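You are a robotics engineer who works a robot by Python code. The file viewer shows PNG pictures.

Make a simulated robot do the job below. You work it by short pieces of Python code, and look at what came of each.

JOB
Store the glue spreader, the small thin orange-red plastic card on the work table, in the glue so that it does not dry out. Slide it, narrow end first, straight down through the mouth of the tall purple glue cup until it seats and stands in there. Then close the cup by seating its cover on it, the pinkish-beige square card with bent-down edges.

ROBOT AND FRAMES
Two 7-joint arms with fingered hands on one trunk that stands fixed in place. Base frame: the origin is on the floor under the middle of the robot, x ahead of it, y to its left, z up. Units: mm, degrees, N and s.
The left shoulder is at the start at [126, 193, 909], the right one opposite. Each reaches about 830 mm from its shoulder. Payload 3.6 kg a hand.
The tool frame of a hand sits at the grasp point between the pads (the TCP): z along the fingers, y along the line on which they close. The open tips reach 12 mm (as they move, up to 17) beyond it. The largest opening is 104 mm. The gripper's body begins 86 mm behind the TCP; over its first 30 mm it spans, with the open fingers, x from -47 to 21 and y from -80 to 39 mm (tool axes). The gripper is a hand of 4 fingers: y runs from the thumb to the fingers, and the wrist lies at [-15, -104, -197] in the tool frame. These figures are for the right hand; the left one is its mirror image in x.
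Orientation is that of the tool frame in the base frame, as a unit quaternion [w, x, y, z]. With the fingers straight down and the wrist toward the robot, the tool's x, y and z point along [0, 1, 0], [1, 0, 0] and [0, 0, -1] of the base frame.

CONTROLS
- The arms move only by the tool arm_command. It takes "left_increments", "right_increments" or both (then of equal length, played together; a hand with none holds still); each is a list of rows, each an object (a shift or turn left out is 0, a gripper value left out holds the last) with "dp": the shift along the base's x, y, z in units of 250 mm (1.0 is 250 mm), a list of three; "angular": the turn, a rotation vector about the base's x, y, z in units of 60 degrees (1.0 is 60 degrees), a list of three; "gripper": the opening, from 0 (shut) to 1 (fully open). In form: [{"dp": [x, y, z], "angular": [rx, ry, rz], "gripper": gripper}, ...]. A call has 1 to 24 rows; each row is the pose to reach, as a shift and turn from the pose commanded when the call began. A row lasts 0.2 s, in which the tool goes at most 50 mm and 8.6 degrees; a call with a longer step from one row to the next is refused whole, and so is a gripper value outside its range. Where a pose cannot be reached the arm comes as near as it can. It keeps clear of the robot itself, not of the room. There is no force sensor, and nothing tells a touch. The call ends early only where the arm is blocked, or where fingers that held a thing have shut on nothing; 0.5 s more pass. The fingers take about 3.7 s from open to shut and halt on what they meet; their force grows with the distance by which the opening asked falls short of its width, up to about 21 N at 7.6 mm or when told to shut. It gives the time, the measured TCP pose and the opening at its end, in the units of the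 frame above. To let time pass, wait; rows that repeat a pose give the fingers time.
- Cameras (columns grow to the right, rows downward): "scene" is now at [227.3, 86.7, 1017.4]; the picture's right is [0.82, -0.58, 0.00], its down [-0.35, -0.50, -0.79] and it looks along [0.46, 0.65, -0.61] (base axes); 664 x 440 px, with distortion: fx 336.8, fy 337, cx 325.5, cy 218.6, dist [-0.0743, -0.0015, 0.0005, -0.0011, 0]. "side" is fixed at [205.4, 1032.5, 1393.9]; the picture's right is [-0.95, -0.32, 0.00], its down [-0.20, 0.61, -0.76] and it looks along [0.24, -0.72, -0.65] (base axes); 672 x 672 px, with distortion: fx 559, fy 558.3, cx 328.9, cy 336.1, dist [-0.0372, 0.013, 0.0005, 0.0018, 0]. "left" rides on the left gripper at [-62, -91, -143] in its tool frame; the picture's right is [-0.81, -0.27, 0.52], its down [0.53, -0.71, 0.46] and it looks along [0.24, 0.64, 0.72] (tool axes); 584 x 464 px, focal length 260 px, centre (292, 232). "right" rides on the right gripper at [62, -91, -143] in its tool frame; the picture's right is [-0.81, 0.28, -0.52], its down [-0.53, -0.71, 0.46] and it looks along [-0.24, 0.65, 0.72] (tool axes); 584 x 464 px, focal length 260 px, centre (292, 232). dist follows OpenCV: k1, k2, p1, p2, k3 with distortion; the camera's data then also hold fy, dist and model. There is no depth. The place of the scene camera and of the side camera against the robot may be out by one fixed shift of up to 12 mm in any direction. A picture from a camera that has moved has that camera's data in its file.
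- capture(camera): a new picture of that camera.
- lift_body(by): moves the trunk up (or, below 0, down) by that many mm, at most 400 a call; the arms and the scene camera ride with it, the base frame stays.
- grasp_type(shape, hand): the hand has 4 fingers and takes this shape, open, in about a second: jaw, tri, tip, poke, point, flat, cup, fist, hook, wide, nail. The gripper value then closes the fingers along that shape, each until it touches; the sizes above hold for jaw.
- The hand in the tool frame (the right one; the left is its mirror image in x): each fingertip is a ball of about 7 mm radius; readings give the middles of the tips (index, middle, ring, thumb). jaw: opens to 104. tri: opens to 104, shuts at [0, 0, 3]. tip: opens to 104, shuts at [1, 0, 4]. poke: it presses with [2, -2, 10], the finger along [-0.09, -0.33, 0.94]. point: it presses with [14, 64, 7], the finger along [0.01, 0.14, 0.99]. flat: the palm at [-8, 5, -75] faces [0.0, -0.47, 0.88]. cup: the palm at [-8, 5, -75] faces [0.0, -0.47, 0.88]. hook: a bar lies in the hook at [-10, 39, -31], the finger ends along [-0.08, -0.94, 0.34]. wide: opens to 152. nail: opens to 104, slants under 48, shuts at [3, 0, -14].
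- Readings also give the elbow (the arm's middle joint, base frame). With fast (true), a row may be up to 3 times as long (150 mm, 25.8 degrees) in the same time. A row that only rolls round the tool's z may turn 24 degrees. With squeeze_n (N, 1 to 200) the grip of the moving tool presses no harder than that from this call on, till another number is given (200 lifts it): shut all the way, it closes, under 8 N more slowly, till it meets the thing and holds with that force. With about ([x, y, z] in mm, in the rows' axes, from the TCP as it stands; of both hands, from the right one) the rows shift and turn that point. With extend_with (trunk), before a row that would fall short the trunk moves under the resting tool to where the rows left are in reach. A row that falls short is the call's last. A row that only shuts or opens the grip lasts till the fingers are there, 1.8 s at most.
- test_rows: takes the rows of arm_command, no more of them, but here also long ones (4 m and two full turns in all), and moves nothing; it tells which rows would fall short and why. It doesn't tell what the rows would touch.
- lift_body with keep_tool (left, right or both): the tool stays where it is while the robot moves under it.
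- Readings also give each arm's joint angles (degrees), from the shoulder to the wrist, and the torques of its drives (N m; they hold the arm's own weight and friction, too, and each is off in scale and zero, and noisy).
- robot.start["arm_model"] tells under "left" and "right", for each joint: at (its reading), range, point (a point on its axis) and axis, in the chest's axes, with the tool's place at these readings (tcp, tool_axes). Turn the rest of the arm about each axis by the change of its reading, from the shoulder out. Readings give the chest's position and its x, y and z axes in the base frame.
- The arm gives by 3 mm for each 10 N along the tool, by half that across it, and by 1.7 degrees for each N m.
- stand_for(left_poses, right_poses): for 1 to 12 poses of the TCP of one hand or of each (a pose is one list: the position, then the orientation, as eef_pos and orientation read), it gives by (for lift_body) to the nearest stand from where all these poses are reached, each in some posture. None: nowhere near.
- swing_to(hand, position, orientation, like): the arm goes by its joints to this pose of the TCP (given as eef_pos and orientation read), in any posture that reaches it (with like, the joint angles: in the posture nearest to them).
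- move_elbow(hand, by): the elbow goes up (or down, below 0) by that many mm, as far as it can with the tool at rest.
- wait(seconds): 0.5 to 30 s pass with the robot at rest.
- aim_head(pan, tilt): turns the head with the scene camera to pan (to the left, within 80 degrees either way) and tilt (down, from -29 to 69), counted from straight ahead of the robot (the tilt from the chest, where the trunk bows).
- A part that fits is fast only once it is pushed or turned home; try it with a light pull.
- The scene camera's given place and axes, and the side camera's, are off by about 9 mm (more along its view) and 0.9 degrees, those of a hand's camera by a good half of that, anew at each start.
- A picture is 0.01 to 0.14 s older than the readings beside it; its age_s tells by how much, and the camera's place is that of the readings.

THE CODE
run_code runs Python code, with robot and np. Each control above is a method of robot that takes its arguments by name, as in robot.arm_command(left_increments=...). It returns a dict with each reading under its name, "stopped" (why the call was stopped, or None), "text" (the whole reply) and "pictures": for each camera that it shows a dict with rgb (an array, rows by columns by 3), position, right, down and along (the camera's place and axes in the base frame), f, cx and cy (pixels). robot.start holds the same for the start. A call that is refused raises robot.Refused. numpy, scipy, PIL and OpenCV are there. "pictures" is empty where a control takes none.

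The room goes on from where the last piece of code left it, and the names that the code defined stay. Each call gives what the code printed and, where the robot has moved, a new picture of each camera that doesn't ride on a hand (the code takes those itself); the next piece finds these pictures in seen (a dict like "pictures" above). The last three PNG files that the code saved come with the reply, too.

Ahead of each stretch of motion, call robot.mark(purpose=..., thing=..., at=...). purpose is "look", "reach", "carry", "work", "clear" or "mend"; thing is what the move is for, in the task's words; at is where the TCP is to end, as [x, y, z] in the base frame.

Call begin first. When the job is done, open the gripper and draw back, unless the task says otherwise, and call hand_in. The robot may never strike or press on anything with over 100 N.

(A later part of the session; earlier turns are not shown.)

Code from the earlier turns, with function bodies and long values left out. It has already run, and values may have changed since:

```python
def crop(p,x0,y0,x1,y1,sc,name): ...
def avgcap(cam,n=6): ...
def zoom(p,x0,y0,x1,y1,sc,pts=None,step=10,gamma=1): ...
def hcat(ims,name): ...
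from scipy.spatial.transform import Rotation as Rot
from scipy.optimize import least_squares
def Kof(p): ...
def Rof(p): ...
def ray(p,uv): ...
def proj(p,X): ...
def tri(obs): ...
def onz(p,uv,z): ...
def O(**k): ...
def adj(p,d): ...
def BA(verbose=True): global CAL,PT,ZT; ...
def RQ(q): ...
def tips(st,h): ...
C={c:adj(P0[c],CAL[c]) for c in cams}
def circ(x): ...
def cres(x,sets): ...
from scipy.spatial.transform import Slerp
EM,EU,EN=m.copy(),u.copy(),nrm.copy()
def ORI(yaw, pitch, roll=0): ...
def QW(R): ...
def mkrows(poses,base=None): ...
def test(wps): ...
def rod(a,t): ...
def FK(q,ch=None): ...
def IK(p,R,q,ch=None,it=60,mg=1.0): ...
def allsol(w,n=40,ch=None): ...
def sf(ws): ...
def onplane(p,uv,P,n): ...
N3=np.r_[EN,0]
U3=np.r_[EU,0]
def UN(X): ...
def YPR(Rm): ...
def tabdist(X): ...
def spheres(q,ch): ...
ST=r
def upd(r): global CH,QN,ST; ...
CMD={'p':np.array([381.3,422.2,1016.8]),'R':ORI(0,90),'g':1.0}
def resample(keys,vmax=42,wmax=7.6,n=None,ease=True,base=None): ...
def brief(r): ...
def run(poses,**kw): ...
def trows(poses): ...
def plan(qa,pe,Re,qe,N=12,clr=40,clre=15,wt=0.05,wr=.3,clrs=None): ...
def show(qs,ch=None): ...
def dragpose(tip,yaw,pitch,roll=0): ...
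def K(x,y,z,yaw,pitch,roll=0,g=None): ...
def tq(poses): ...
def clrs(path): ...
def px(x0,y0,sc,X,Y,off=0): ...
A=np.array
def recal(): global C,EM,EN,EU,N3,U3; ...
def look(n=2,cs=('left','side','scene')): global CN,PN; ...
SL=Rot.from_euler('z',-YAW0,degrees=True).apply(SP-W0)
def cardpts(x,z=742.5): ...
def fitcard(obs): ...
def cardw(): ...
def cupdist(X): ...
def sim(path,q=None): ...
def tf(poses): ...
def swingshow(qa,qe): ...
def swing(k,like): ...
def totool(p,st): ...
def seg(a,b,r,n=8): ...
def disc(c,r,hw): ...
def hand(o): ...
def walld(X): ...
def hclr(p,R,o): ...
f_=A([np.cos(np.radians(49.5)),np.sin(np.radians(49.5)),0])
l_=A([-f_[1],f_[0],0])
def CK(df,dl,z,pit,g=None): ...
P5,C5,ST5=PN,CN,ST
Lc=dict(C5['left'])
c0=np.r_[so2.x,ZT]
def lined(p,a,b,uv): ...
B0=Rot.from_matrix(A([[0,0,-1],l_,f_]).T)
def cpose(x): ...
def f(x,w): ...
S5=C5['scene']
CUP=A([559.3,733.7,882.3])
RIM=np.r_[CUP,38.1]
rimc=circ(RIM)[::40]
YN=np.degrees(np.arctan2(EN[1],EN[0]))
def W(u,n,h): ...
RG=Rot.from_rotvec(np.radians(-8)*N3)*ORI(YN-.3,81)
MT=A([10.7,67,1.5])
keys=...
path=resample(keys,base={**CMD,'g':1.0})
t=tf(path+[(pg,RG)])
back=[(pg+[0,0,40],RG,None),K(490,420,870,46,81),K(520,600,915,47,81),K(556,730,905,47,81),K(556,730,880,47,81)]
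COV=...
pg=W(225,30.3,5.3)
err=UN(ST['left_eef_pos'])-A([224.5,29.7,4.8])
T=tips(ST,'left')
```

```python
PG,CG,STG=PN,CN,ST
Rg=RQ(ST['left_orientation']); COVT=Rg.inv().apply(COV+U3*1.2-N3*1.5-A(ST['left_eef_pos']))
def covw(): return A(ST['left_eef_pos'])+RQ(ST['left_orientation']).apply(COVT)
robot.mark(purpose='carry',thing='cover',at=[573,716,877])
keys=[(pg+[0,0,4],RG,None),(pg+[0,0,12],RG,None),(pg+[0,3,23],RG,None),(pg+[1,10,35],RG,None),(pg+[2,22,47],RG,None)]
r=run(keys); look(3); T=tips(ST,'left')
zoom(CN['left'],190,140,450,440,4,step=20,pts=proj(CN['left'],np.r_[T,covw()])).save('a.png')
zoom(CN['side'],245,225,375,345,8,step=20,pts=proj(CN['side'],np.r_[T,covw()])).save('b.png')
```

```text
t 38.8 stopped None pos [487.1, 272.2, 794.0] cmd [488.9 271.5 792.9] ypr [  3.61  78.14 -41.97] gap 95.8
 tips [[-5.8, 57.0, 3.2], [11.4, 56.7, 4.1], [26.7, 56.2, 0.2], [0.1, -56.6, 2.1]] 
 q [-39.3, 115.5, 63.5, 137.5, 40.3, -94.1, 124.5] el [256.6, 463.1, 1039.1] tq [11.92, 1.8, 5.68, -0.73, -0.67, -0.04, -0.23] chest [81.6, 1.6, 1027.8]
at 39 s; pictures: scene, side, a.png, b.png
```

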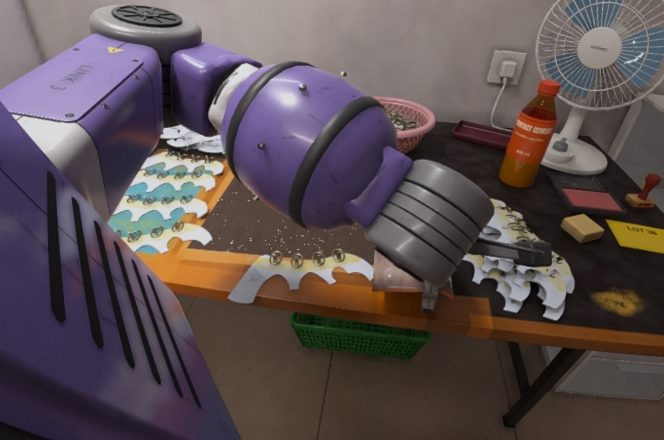

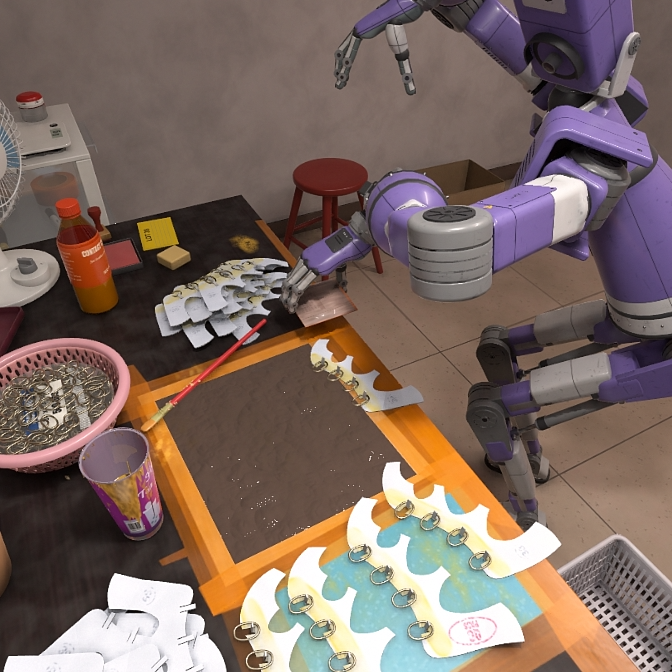

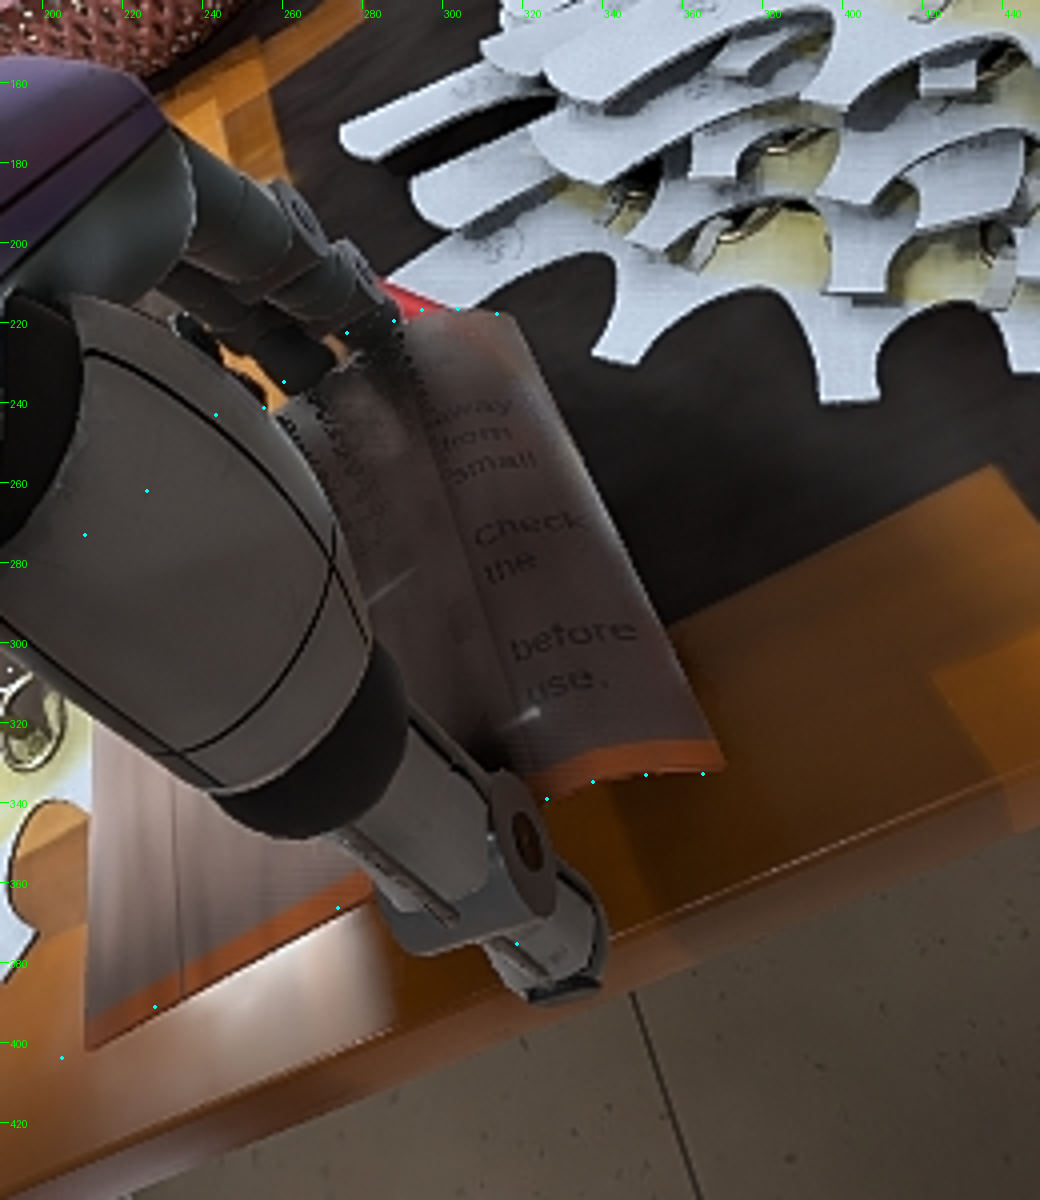

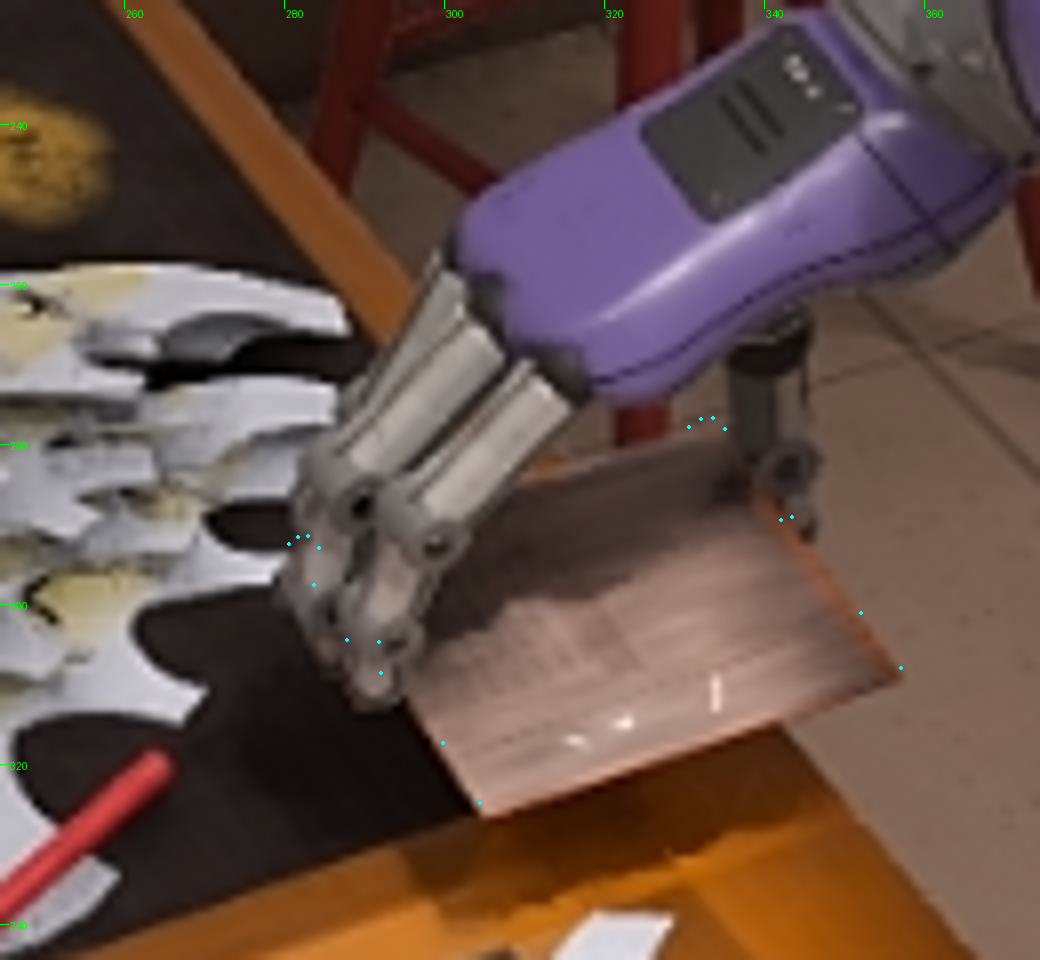

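```python
SEAT=Rg.inv().apply(W(202.5,32.2,7.8)+U3*1.2-N3*1.5-A(STG['left_eef_pos'])); print(SEAT)
RP=ORI(47,81); pp=CUP-RP.apply(SEAT); print(pp)
Rh=Slerp([0,1],Rot.concatenate([RG,RP]))
keys=[(A([497,380,860.]),Rh(.35),None),(A([525,540,912.]),Rh(.8),None),(pp+[-12,-45,42],RP,None),(pp+[0,-3,32],RP,None),(pp+[0,0,18],RP,None)]
path=resample(keys,vmax=36); t=tf(path+[(pp,RP)]); print(len(path),t,[round(cupdist(a[0]+a[1].apply(np.r_[COVT,ST['left_fingertips']])).min()) for a in path])
if t.startswith('every'):
    r=run(path); look(3); T=tips(ST,'left')
    zoom(CN['left'],190,170,450,440,4,step=20,pts=proj(CN['left'],np.r_[T,covw(),rimc])).save('a.png')
    hcat([zoom(CN['scene'],250,50,340,170,9,pts=proj(CN['scene'],np.r_[T,covw(),rimc])),zoom(CN['side'],40,385,190,550,6,step=20,pts=proj(CN['side'],np.r_[T,covw(),rimc]))],'b.png')
```

```text
[19.52  2.11 -5.29]
[572.72 719.47 876.75]
15 every row is in reach [333, 304, 275, 244, 213, 180, 148, 116, 86, 58, 41, 41, 41, 31, 21]
t 42.0 stopped stopped in row 15 (left hand): the held thing left the tool; the commanded pose is now the measured one pos [572.6, 718.6, 900.2] cmd [572.7 719.5 894.7] ypr [46.52 81.09 -0.39] gap 84.8
 tips [[-6.3, 49.3, 3.3], [11.0, 46.6, 4.7], [26.7, 50.8, 0.2], [-0.3, -47.8, 3.2]] 
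 q [-33.1, 110.4, 71.0, 43.5, 76.8, -51.9, 25.5] el [226.1, 476.4, 1054.4] tq [12.17, 4.46, 4.46, -1.12, -0.28, 1.08, -0.17] chest [80.5, 0.0, 1029.4]
time: 42.0
left_eef_pos: [572.6, 718.6, 900.2]
left_orientation: [0.029, 0.366, 0.927, 0.072]
left_finger_gap: 84.8
left_shape: wide
left_fingertips: [[-6.3, 49.3, 3.3], [11.0, 46.6, 4.7], [26.7, 50.8, 0.2], [-0.3, -47.8, 3.2]]
left_joint angles: [-33.1, 110.4, 71.0, 43.5, 76.8, -51.9, 25.5]
left_joint torques: [12.17, 4.46, 4.46, -1.12, -0.28, 1.08, -0.17]
left_elbow: [226.1, 476.4, 1054.4]
right_eef_pos: [441.6, 88.3, 1098.1]
right_orientation: [0.001, 0.707, 0.707, 0.001]
right_finger_gap: 103.8
right_shape: jaw
right_fingertips: [[6.4, 57.6, 4.2], [-11.7, 59.1, 3.8], [-28.9, 59.6, 0.7], [0.0, -59.1, 1.5]]
right_joint angles: [158.0, 5.3, -68.7, 93.5, -95.3, 111.0, -94.0]
right_joint torques: [12.95, 2.21, 5.91, -3.32, -0.66, -0.01, -0.03]
right_elbow: [361.9, -192.7, 1185.5]
left joints allow a turn about the tool's z of: [20.0, -40.0]
trunk travel left (down, up): [-244.0, 292.0]
chest position: [80.5, 0.0, 1029.4]
chest axes: [[0.7979, 0.0, -0.6028], [0.0, 1.0, 0.0], [0.6028, 0.0, 0.7979]]
head pan, tilt: [54.7, 37.6]
stopped in row 15 (left hand): the held thing left the tool; the commanded pose is now the measured one
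at 45 s; pictures: scene, side, a.png, b.png
```

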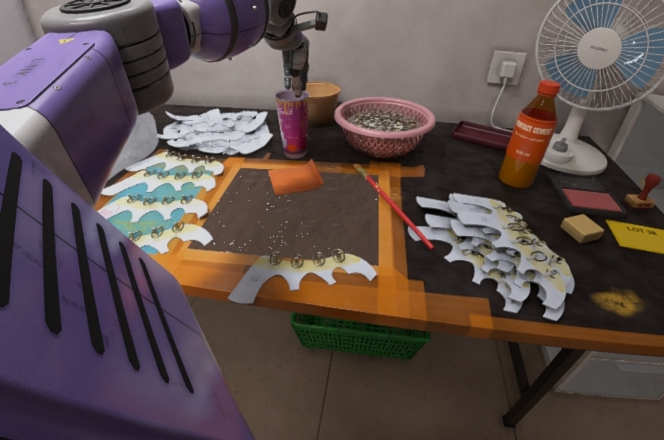

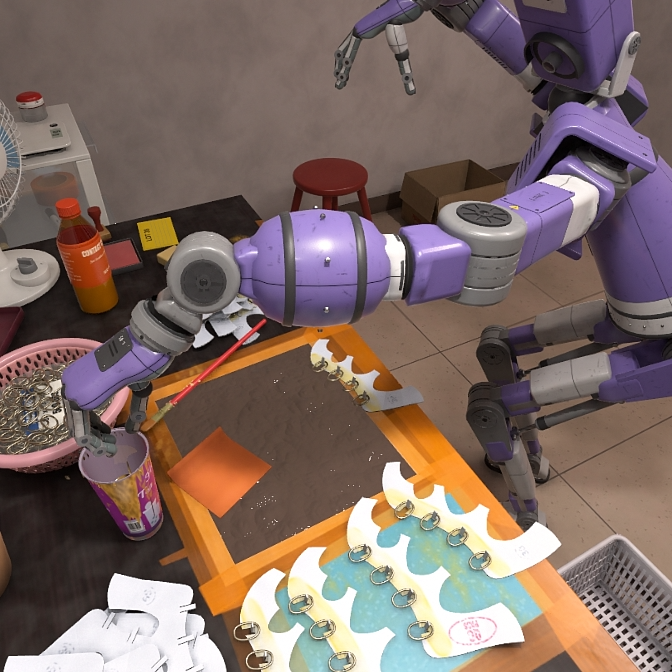

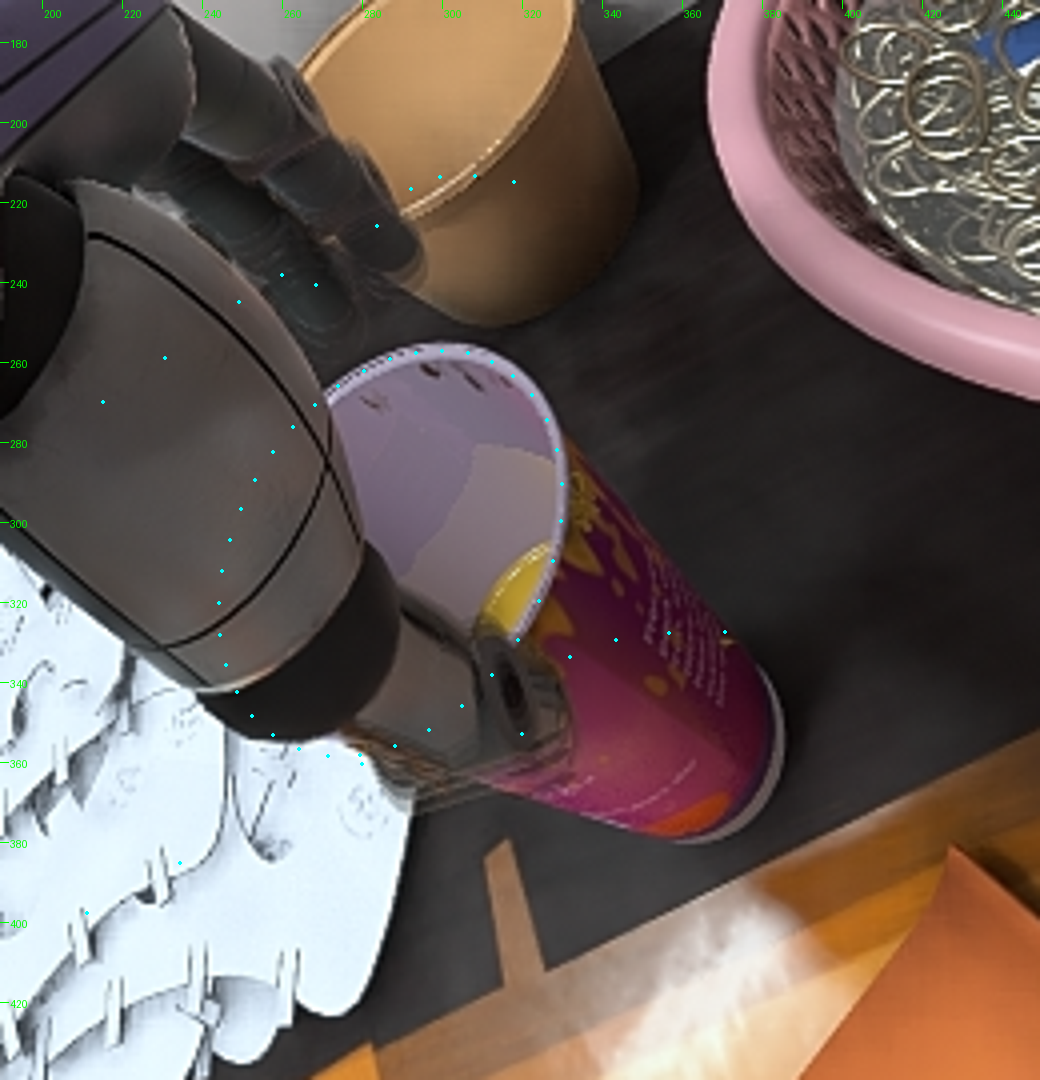

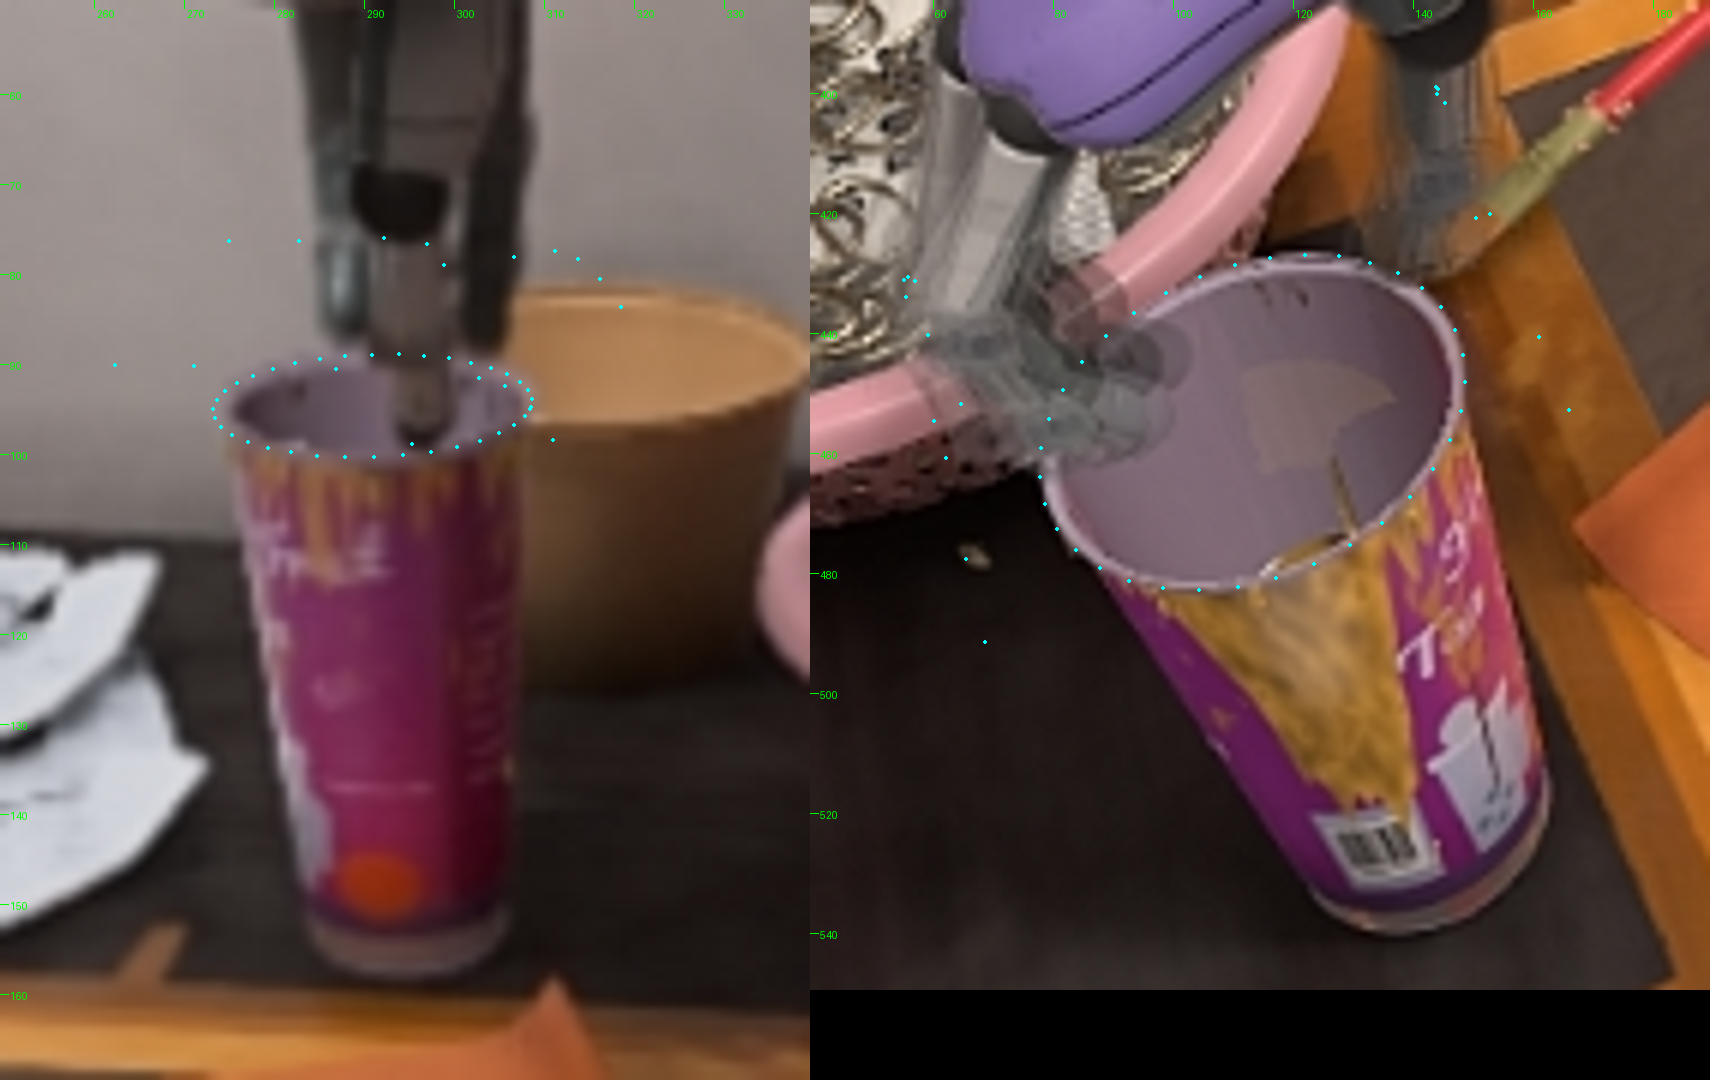

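```python
CMD.update(p=A(ST['left_eef_pos']),R=RQ(ST['left_orientation']))
look(3); P6,C6=PN,CN
hcat([zoom(CN['scene'],255,145,340,205,10),zoom(CN['side'],155,415,285,530,7)],'a.png')
zoom(CN['left'],370,360,584,464,6).save('b.png')
zoom(CN['left'],0,0,584,464,2,step=40).save('c.png')
```

```text
at 45 s; pictures: a.png, b.png, c.png
```

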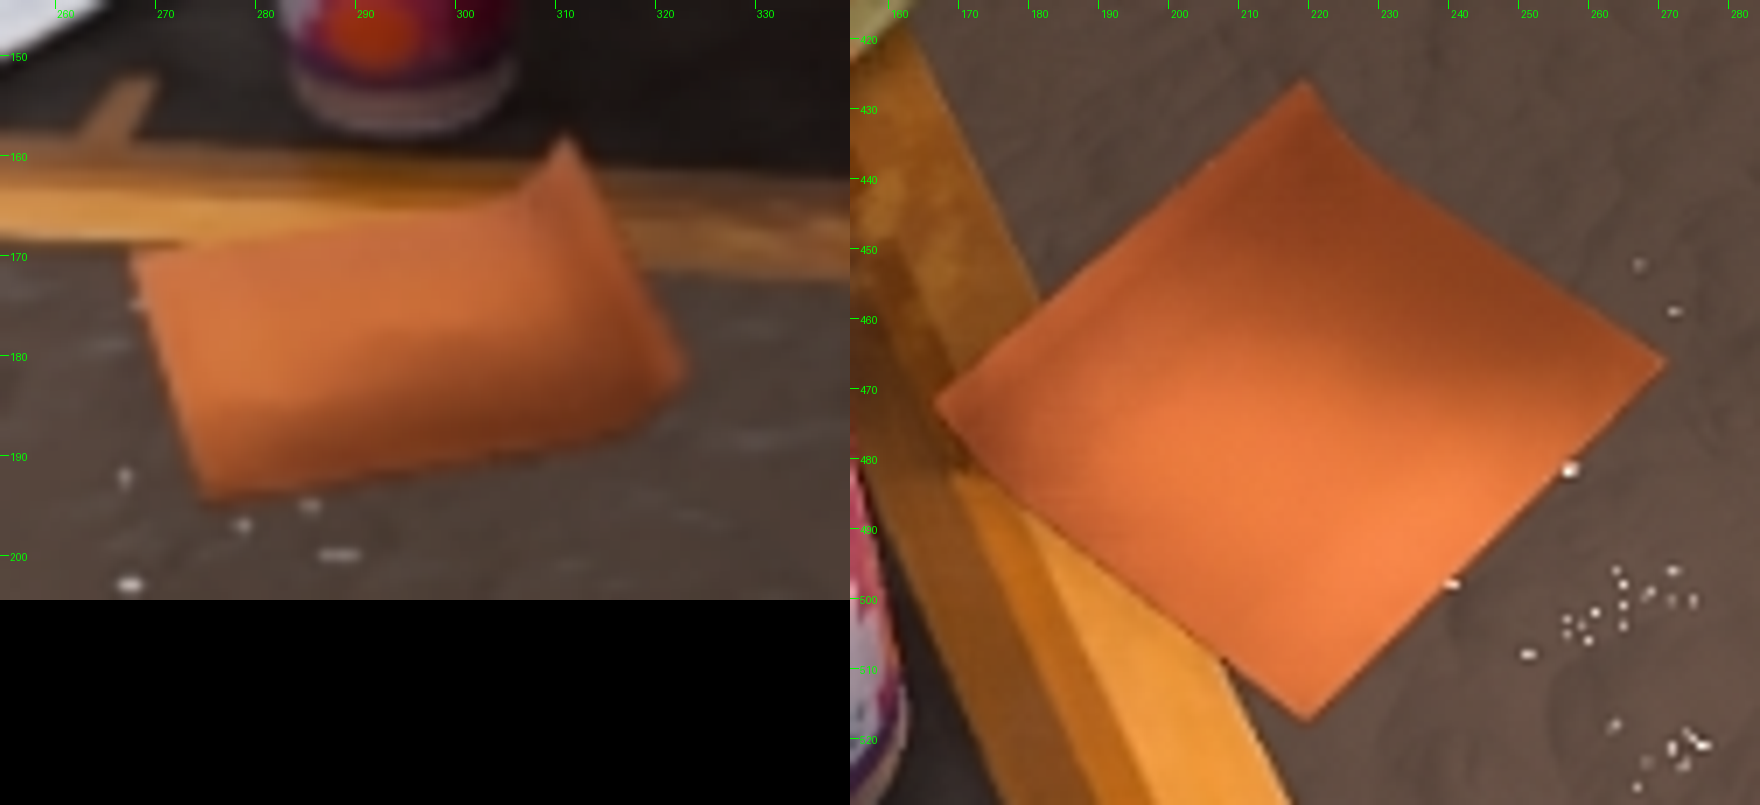

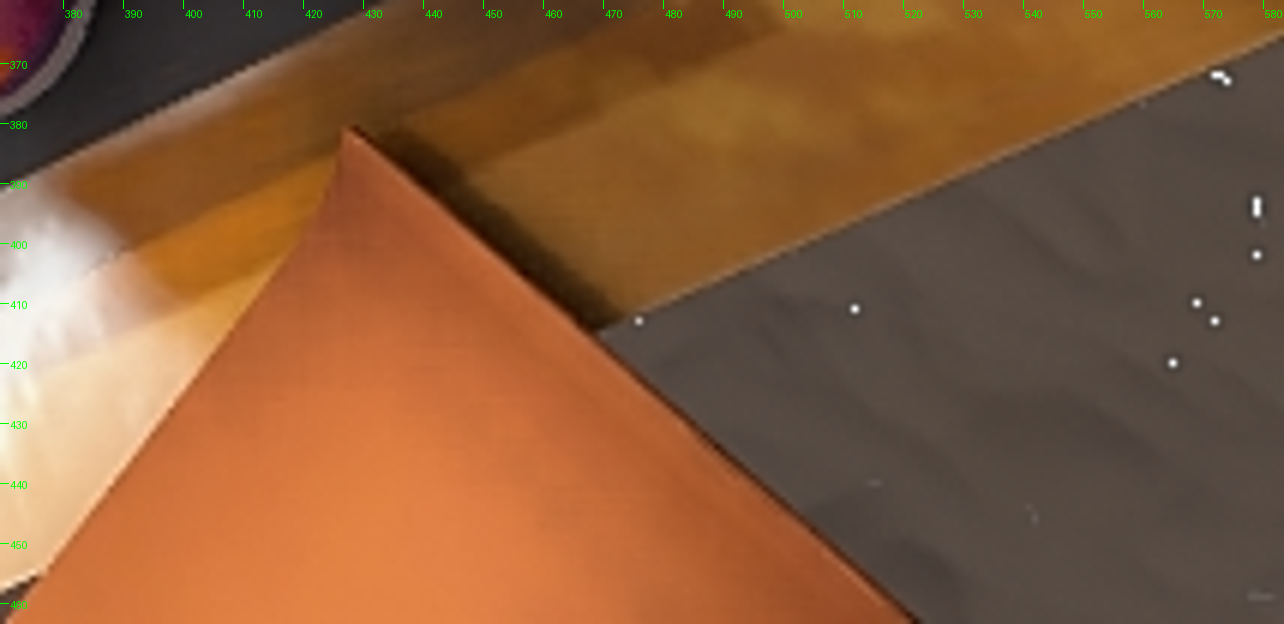

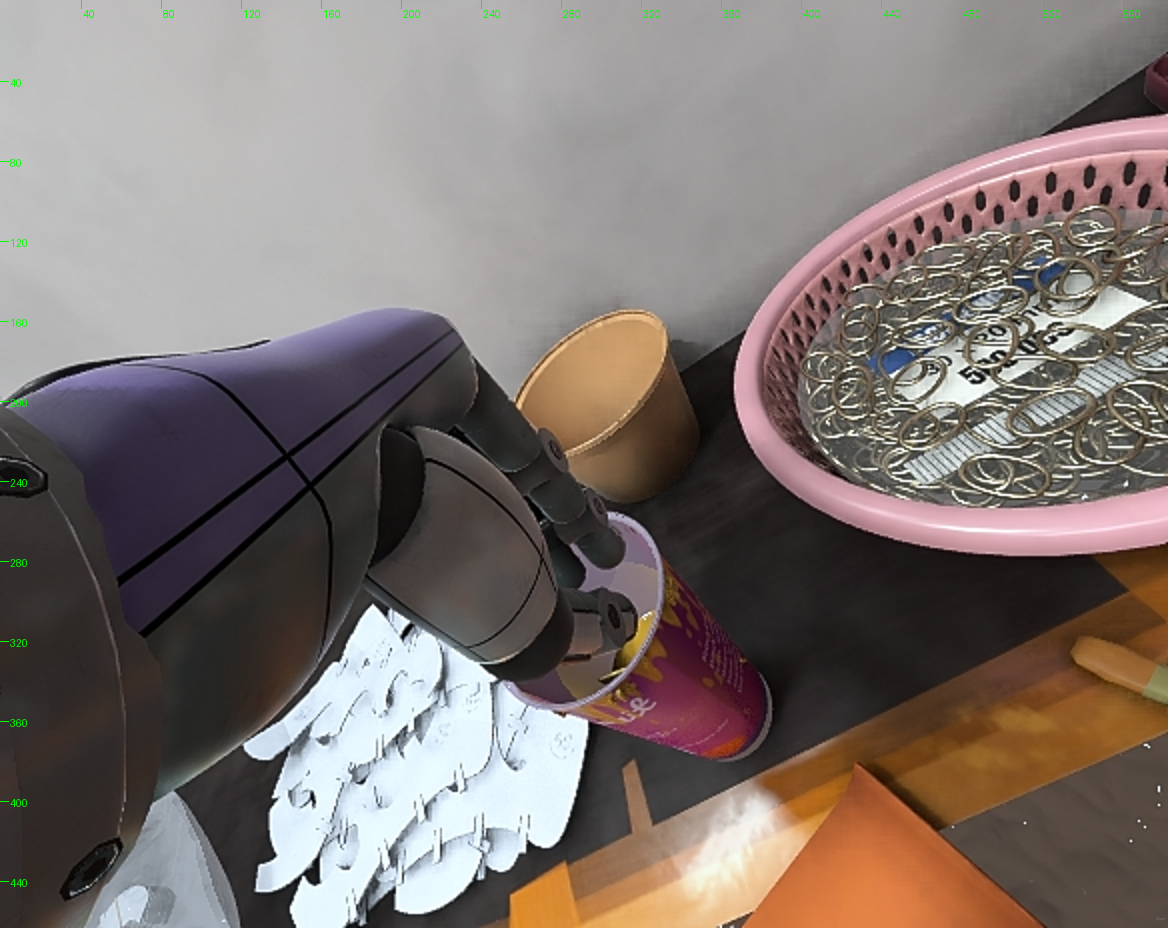

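```python
sc_=lambda X,Y:(CN['scene'],px(255,145,10,X,Y)); sd_=lambda X,Y:(CN['side'],px(155,415,7,X,Y,850)); lf_=lambda X,Y:(CN['left'],px(370,360,6,X,Y))
FF=tri([sc_(567,129),sd_(932,401),lf_(348,125)]); FN=tri([sc_(692,372),sd_(1304,76)]); PN_=tri([sc_(203,506),sd_(1669,361)]); PF=tri([sc_(127,254),sd_(1307,724)])
for x in (FF,FN,PN_,PF): print(x,UN(x[0]))
print(tri([sd_(932,401),lf_(348,125)]))
pn=onz(*sd_(1669,361),ZT+1.2);pf=onz(*sd_(1307,724),ZT+1.2); print(pn,pf,np.linalg.norm(pn-pf),np.degrees(np.arctan2(*(pf-pn)[1::-1])))
e_=(pf-pn)/np.linalg.norm(pf-pn); o_=A([e_[1],-e_[0],0])
for nm,P_,L_ in [('near side',pn,[sd_(1560,288),sd_(1450,214),sd_(1390,173),sd_(1355,143),sd_(1330,112),sd_(1304,76)]),('far side',pf,[sd_(1200,641),sd_(1100,565),sd_(1025,508),sd_(990,475),sd_(960,438),sd_(932,401)]),
   ('near scene',PN_[0],[sc_(203,506),sc_(400,474),sc_(560,446),sc_(620,432),sc_(655,407),sc_(692,372)]),('far scene',PF[0],[sc_(127,254),sc_(300,231),sc_(460,210),sc_(510,195),sc_(540,166),sc_(567,129)]),
   ('far left',FF[0],[lf_(10,620),lf_(150,430),lf_(260,292),lf_(300,240),lf_(325,195),lf_(348,125)])]:
    print(nm,[(round(float((x-pn)@o_),1),round(float(x[2]-ZT),1)) for x in [onplane(p_,uv,P_,e_) for p_,uv in L_]])
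```

```text
(array([562.12, 664.68, 757.45]), [1.2, 1.6, 0.9]) [-14.25 377.83  16.83]
(array([529.92, 569.06, 755.67]), [0.1, 0.1]) [ 30.31 287.31  15.05]
(array([435.25, 602.16, 741.96]), [0.1, 0.1]) [-60.18 244.07   1.35]
(array([467.29, 697.47, 742.79]), [0.3, 0.3]) [-104.63  334.27    2.18]
(array([562.45, 664.31, 754.69]), [0.5, 0.5])
[435.43 602.02 741.81] [467.31 697.1  741.81] 100.28871398033203 71.46520409743002
near side [(29.0, 1.6), (59.2, 2.0), (76.1, 2.5), (85.8, 5.1), (92.1, 10.4), (98.4, 17.4)]
far side [(27.8, 1.9), (54.8, 1.9), (75.7, 1.8), (84.9, 4.6), (91.7, 10.7), (97.8, 17.5)]
near scene [(-0.3, 1.3), (39.5, 1.2), (72.6, 1.6), (85.2, 2.7), (92.6, 7.3), (100.5, 14.2)]
far scene [(0.2, 2.4), (38.9, 1.7), (75.5, 1.1), (87.1, 3.0), (94.3, 9.3), (100.8, 17.6)]
far left [(17.0, 2.0), (49.7, 3.1), (74.4, 0.8), (83.8, 0.4), (91.1, 3.8), (101.0, 14.8)]
at 45 s; pictures: none, as the robot has not moved
```

```python
Z=A([0,0,1.]); PM=(pn+pf)/2*[1,1,0]+Z*ZT
def CV(s_,e,h): return PM+o_*s_+e_*e+Z*h
COM=CV(51,0,0); print(COM,UN(COM))
R0=ORI(98.8,90); p0=CV(110.5,-38,10.8)-R0.apply([0,-40.4,3.8]); print(p0,[( (x-PM)@o_,(x-PM)@e_,x[2]-ZT) for x in p0+R0.apply([[-9,40.4,4.3],[9,40.4,4.3]])])
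def twist(t,tot=-113):
    Rz=Rot.from_euler('z',tot*t,degrees=True); return (COM+Rz.apply(p0-COM)-N3*22*t,Rz*R0,None)
tw=[twist(t) for t in (.25,.5,.75,1)]
appr=[K(568,700,922,52,82),K(545,625,870,80,87),(p0+Z*25,R0,None),(p0,R0,None)]
print(tf(appr+tw))
def FL(yaw,roll,pitch=45,tilt=0): # hand pinching the flap, cover level at roll 0 (upside down) and -180 (right side up)
    return Rot.from_euler('z',yaw,degrees=True)*Rot.from_euler('y',tilt,degrees=True)*Rot.from_euler('x',roll,degrees=True)*ORI(0,pitch)
for psi in (45,55,65):
  d=A([np.cos(np.radians(psi)),np.sin(np.radians(psi)),0]); l2=A([-d[1],d[0],0]); pk=COM-N3*22-d*48+l2*30+Z*16
  for yp in (35,50,65):
    d2=A([np.cos(np.radians(yp)),np.sin(np.radians(yp)),0]); l3_=A([-d2[1],d2[0],0]); pl=CUP-d2*54-l3_*32-Z*15
    seq=[(tw[-1][0]+Z*25,tw[-1][1]),(pk+Z*20,ORI(psi,55)),(pk,ORI(psi,50)),(pk+Z*50,FL(psi,-10)),(pk+Z*100,FL(psi,-55)),((pk+pl)/2*[1,1,0]+Z*885-d*20,FL((psi+yp)/2,-100)),(pl-d2*50+Z*35,FL(yp,-145)),(pl+Z*25,FL(yp,-180)),(pl,FL(yp,-180))]
    print(psi,yp,tf(appr+tw+seq)[:150])
allsol(list(pl)+list(YPR(FL(65,-180).as_matrix())))
```

```text
[499.73 633.35 740.61] [-36.42 311.63   0.  ]
[537.88 618.33 755.21] [(np.float64(81.3925650744555), np.float64(37.91045535402345), np.float64(10.299999999999955)), (np.float64(65.40247154304475), np.float64(29.645051016863853), np.float64(10.299999999999955))]
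every row is in reach
45 35 every row is in reach
45 50 every row is in reach
45 65 every row is in reach
55 35 every row is in reach
55 50 every row is in reach
55 65 every row is in reach
65 35 every row is in reach
65 50 every row is in reach
65 65 every row is in reach
[np.float64(565.480463051175), np.float64(671.2355951243186), np.float64(867.3), np.float64(64.99999999999999), np.float64(-45.0), np.float64(-180.0)]
   [ 93.  -1.  82.  69. 114. -14.  11.] el [358. 217. 846.] wr [489. 471. 802.]
   [ 85.   1.  69.  69. 162.  -7. -26.] el [335. 227. 817.] wr [489. 471. 802.]
   [  81.    3.   63.   69. -159.   -8.  -59.] el [323. 234. 804.] wr [489. 471. 802.]
   [  71.   10.   45.   69. -102.  -18.  -98.] el [284. 268. 778.] wr [489. 471. 802.]
   [130.  16. 145.  69.  54. -57.   3.] el [ 393.  294. 1010.] wr [489. 471. 802.]
   [ 62.  52. -23.  69. -46. -63. -79.] el [206. 432. 847.] wr [489. 471. 802.]
   [ 125.   60. -134.   69.   -3.  -79.  -44.] el [269. 452. 990.] wr [489. 471. 802.]
   [ 97.  65. -87.  69. -20. -76. -59.] el [234. 463. 938.] wr [489. 472. 802.]
   [-65. 117.  63.  69. -10. -78. -50.] el [254. 460. 970.] wr [489. 471. 802.]
   [-42. 145.  -6.  69.  31. -72. -15.] el [ 352.  373. 1037.] wr [489. 472. 802.]
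   [  99.   -1.   91.   69.  -80.   20. -163.] el [371. 216. 868.] wr [489. 471. 802.]
   [  92.   -1.   81.   69.  -63.   13. -171.] el [355. 218. 843.] wr [489. 472. 802.]
   [ 84.   2.  68.  69.  -8.   7. 146.] el [332. 229. 813.] wr [489. 471. 802.]
   [75.  7. 52. 69. 64. 13. 88.] el [300. 252. 787.] wr [489. 471. 802.]
   [ 58.  38.   1.  69. 119.  51.  90.] el [212. 386. 800.] wr [489. 471. 802.]
   [ 65.  55. -31.  69. 138.  66. 104.] el [207. 440. 860.] wr [489. 471. 802.]
at 45 s; pictures: scene, side
```

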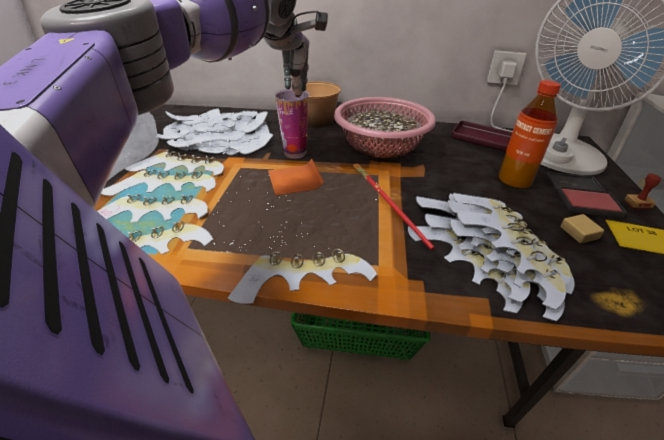

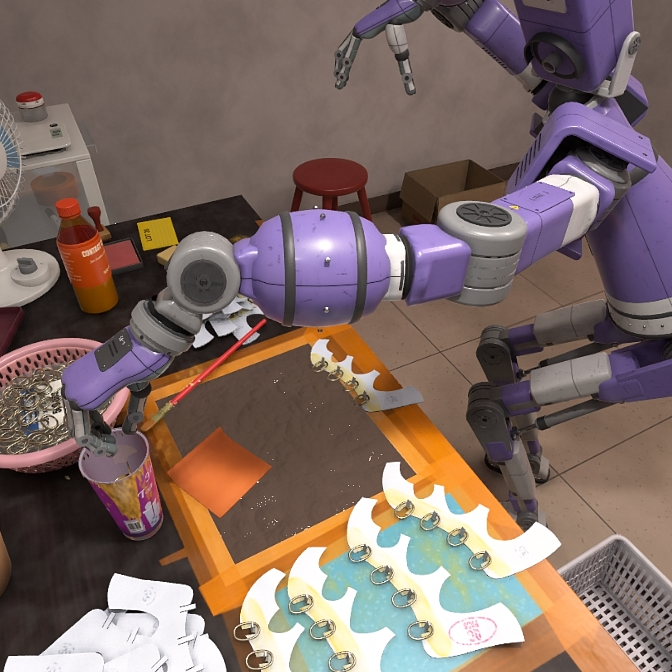

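```python
robot.mark(purpose='mend',thing='cover',at=list(map(float,p0.round())))
CMD['g']=.2
r=run(resample([K(570,712,914,48,81.5,0,.25),K(556,665,912,62,84,0,.35),K(546,630,885,76,86,0,.42)]))
r=robot.grasp_type(shape='tri',hand='left'); upd(r); brief(r); CMD['g']=1.0
path=resample([(p0+Z*70,ORI(92,89),.7),(p0+Z*18,R0,.64)],vmax=24); path=[(a[0],a[1],.64) for a in path]
r=run(path); look(3); T=tips(ST,'left'); print([A([(x-PM)@o_,(x-PM)@e_,x[2]-ZT]) for x in T])
PROF=[(0,1.3),(40,1.0),(78,1.0),(86,3),(93,8.5),(100,15.8)]
CW=A([CV(s_,e,h) for e in(-50,50) for s_,h in PROF])
zoom(CN['left'],210,180,450,420,4,step=20,pts=proj(CN['left'],np.r_[T,CW])).save('a.png')
hcat([zoom(CN['scene'],255,125,345,205,9,pts=proj(CN['scene'],np.r_[T,CW])),zoom(CN['side'],135,385,285,530,6,pts=proj(CN['side'],np.r_[T,CW]))],'b.png')
```

```text
t 46.8 stopped None pos [545.4, 630.8, 885.8] cmd [546. 630. 885.] ypr [76.59 85.85  0.73] gap 58.2
 tips [[-5.8, 38.2, 3.6], [10.5, 37.4, 3.6], [27.4, 38.0, 0.0], [0.0, -38.5, 3.5]] 
 q [-26.6, 108.8, 64.0, 70.8, 58.2, -80.9, 76.4] el [216.2, 480.8, 1061.0] tq [12.16, 6.63, 5.85, -1.88, -0.5, 0.61, -0.25] chest [80.6, 0.0, 1029.4]
t 47.7 stopped None pos [545.7, 630.7, 886.0] cmd [546. 630. 885.] ypr [78.11 85.86  2.36] gap 102.7
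 tips [[-8.0, 54.6, 3.8], [8.9, 57.7, 3.9], [25.0, -6.8, -52.7], [0.4, -58.5, 1.7]] 
 q [-26.6, 108.9, 64.1, 70.6, 58.3, -80.9, 76.2] el [214.2, 480.8, 1060.6] tq [12.29, 5.83, 5.81, -1.56, -0.65, 0.52, -0.22] chest [80.6, 0.0, 1029.4]
t 49.5 stopped None pos [536.4, 618.9, 773.2] cmd [537.9 618.3 773.2] ypr [120.87  89.74  22.26] gap 65.7
 tips [[-9.9, 39.7, 3.8], [8.9, 40.5, 4.3], [25.8, -7.9, -54.8], [0.0, -40.7, 3.4]] 
 q [-43.4, 116.5, 63.5, 61.1, 65.0, -81.6, 101.1] el [260.4, 460.4, 1030.7] tq [14.82, 0.79, 5.45, -2.19, -0.61, 0.26, -0.23] chest [80.7, 0.0, 1029.5]
[array([81.05, 37.82, 28.94]), array([63.96, 29.95, 28.47]), array([ 71.19, -21.  ,  87.4 ]), array([108.92, -38.25,  29.02])]
at 49 s; pictures: scene, side, a.png, b.png
```

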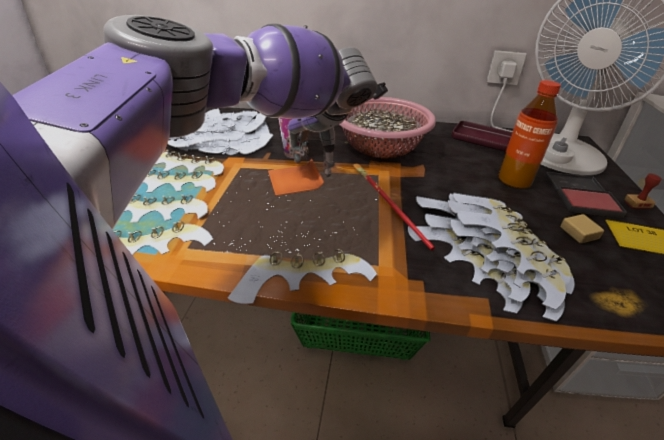

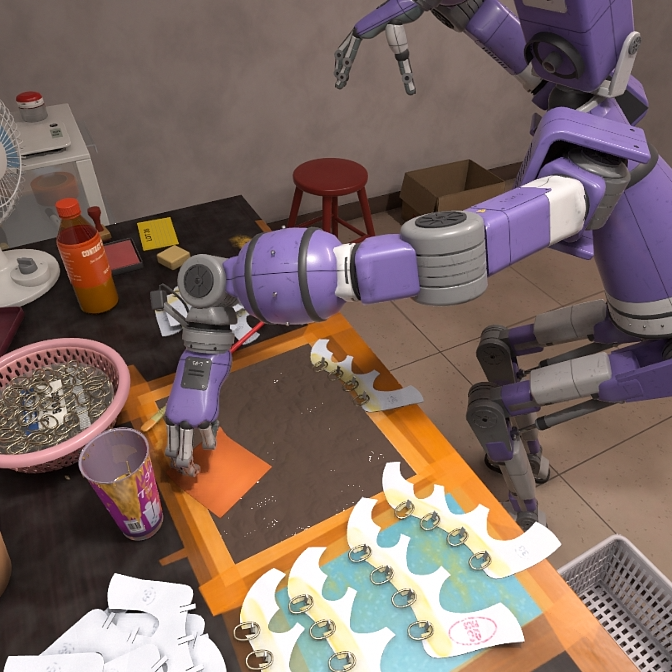

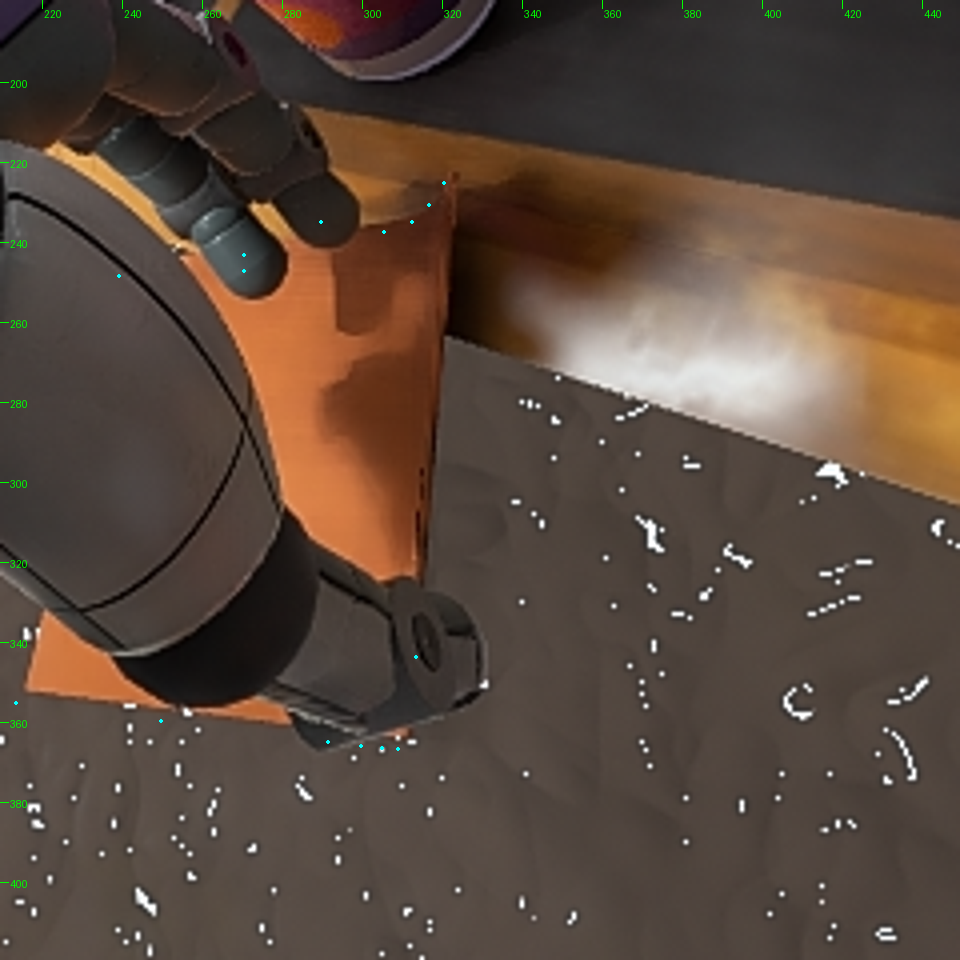

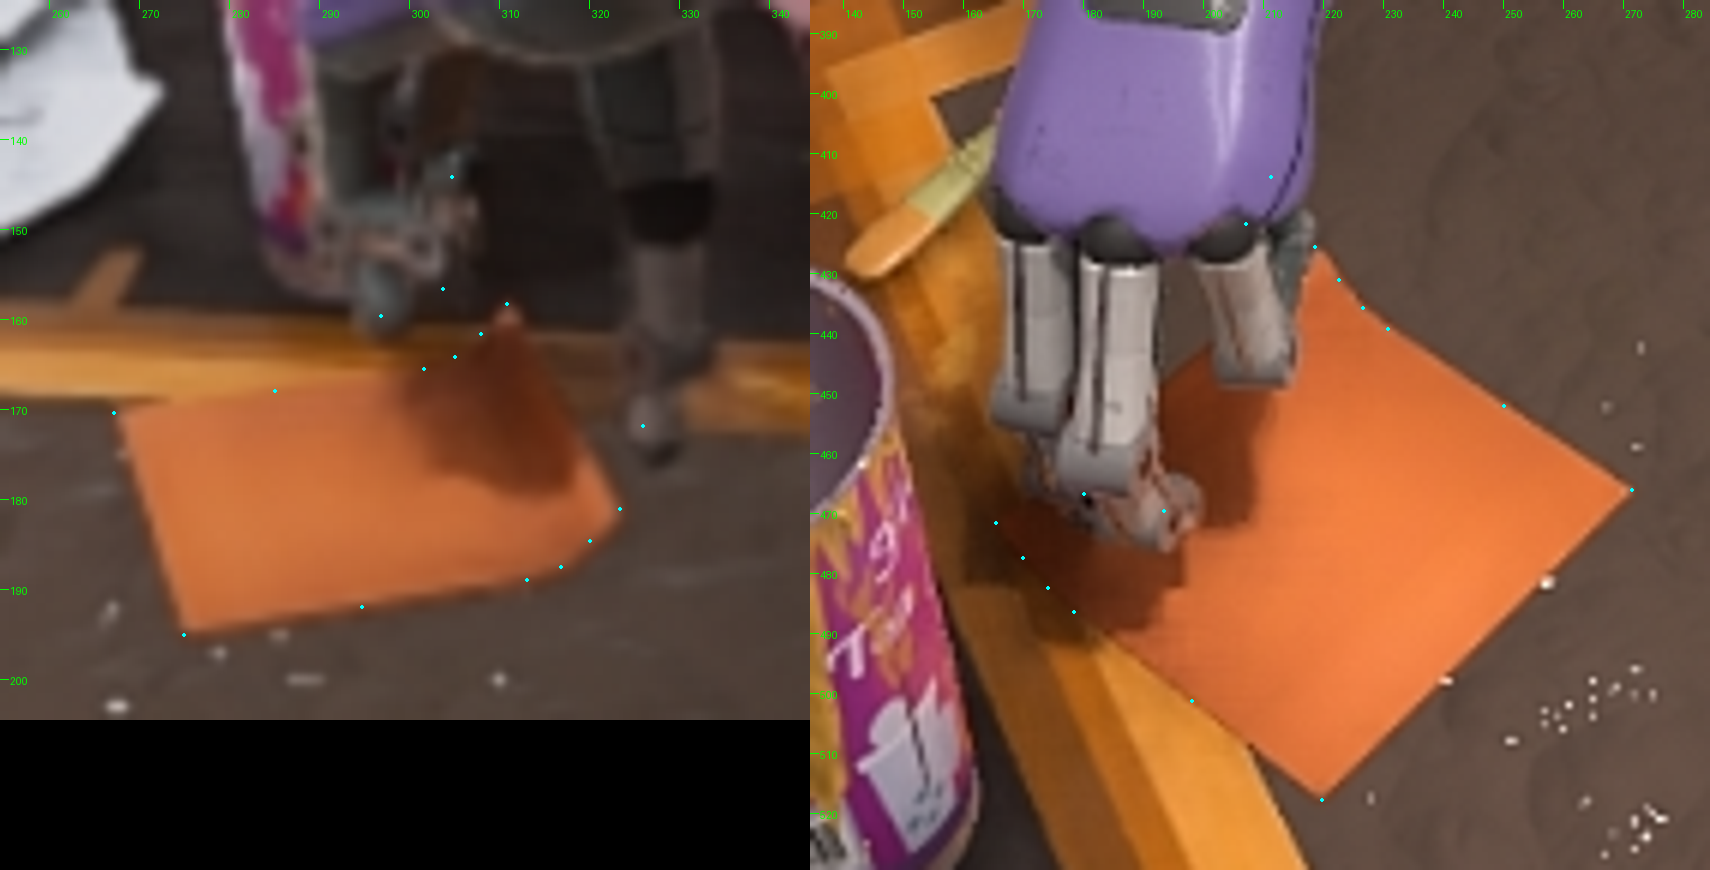

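```python
p0=p0+o_*1.5-Z*0.3
ps=[(p0+Z*10,R0,None),(p0+Z*3,R0,None),(p0,R0,None)]+[twist(t) for t in np.linspace(0,.47,9)[1:]]
r=run(ps); look(3); T=tips(ST,'left'); print(T[:,2]-ZT)
def cw_after(t):
    Rz=Rot.from_euler('z',-113*t+7,degrees=True); return COM+Rz.apply(CW-COM)-N3*22*t
CWp=cw_after(.47)
zoom(CN['left'],210,180,450,420,4,step=20,pts=proj(CN['left'],np.r_[T,CWp])).save('a.png')
hcat([zoom(CN['scene'],250,130,340,210,9,pts=proj(CN['scene'],np.r_[T,CWp])),zoom(CN['side'],150,385,300,530,6,pts=proj(CN['side'],np.r_[T,CWp]))],'b.png')
```

```text
t 52.1 stopped None pos [502.1, 585.0, 756.7] cmd [503.8 585.1 754.9] ypr [112.85  89.51  67.15] gap 65.7
 tips [[-9.9, 39.7, 3.8], [8.9, 40.5, 4.3], [25.8, -7.9, -54.8], [0.0, -40.7, 3.4]] 
 q [-35.2, 92.2, 60.1, 90.6, 57.4, -56.0, 61.7] el [137.2, 504.4, 1013.4] tq [9.73, 3.29, 6.71, -0.85, -0.42, 0.61, -0.16] chest [80.7, 0.0, 1029.5]
[12.34 11.99 71.06 12.55]
at 52 s; pictures: scene, side, a.png, b.png
```

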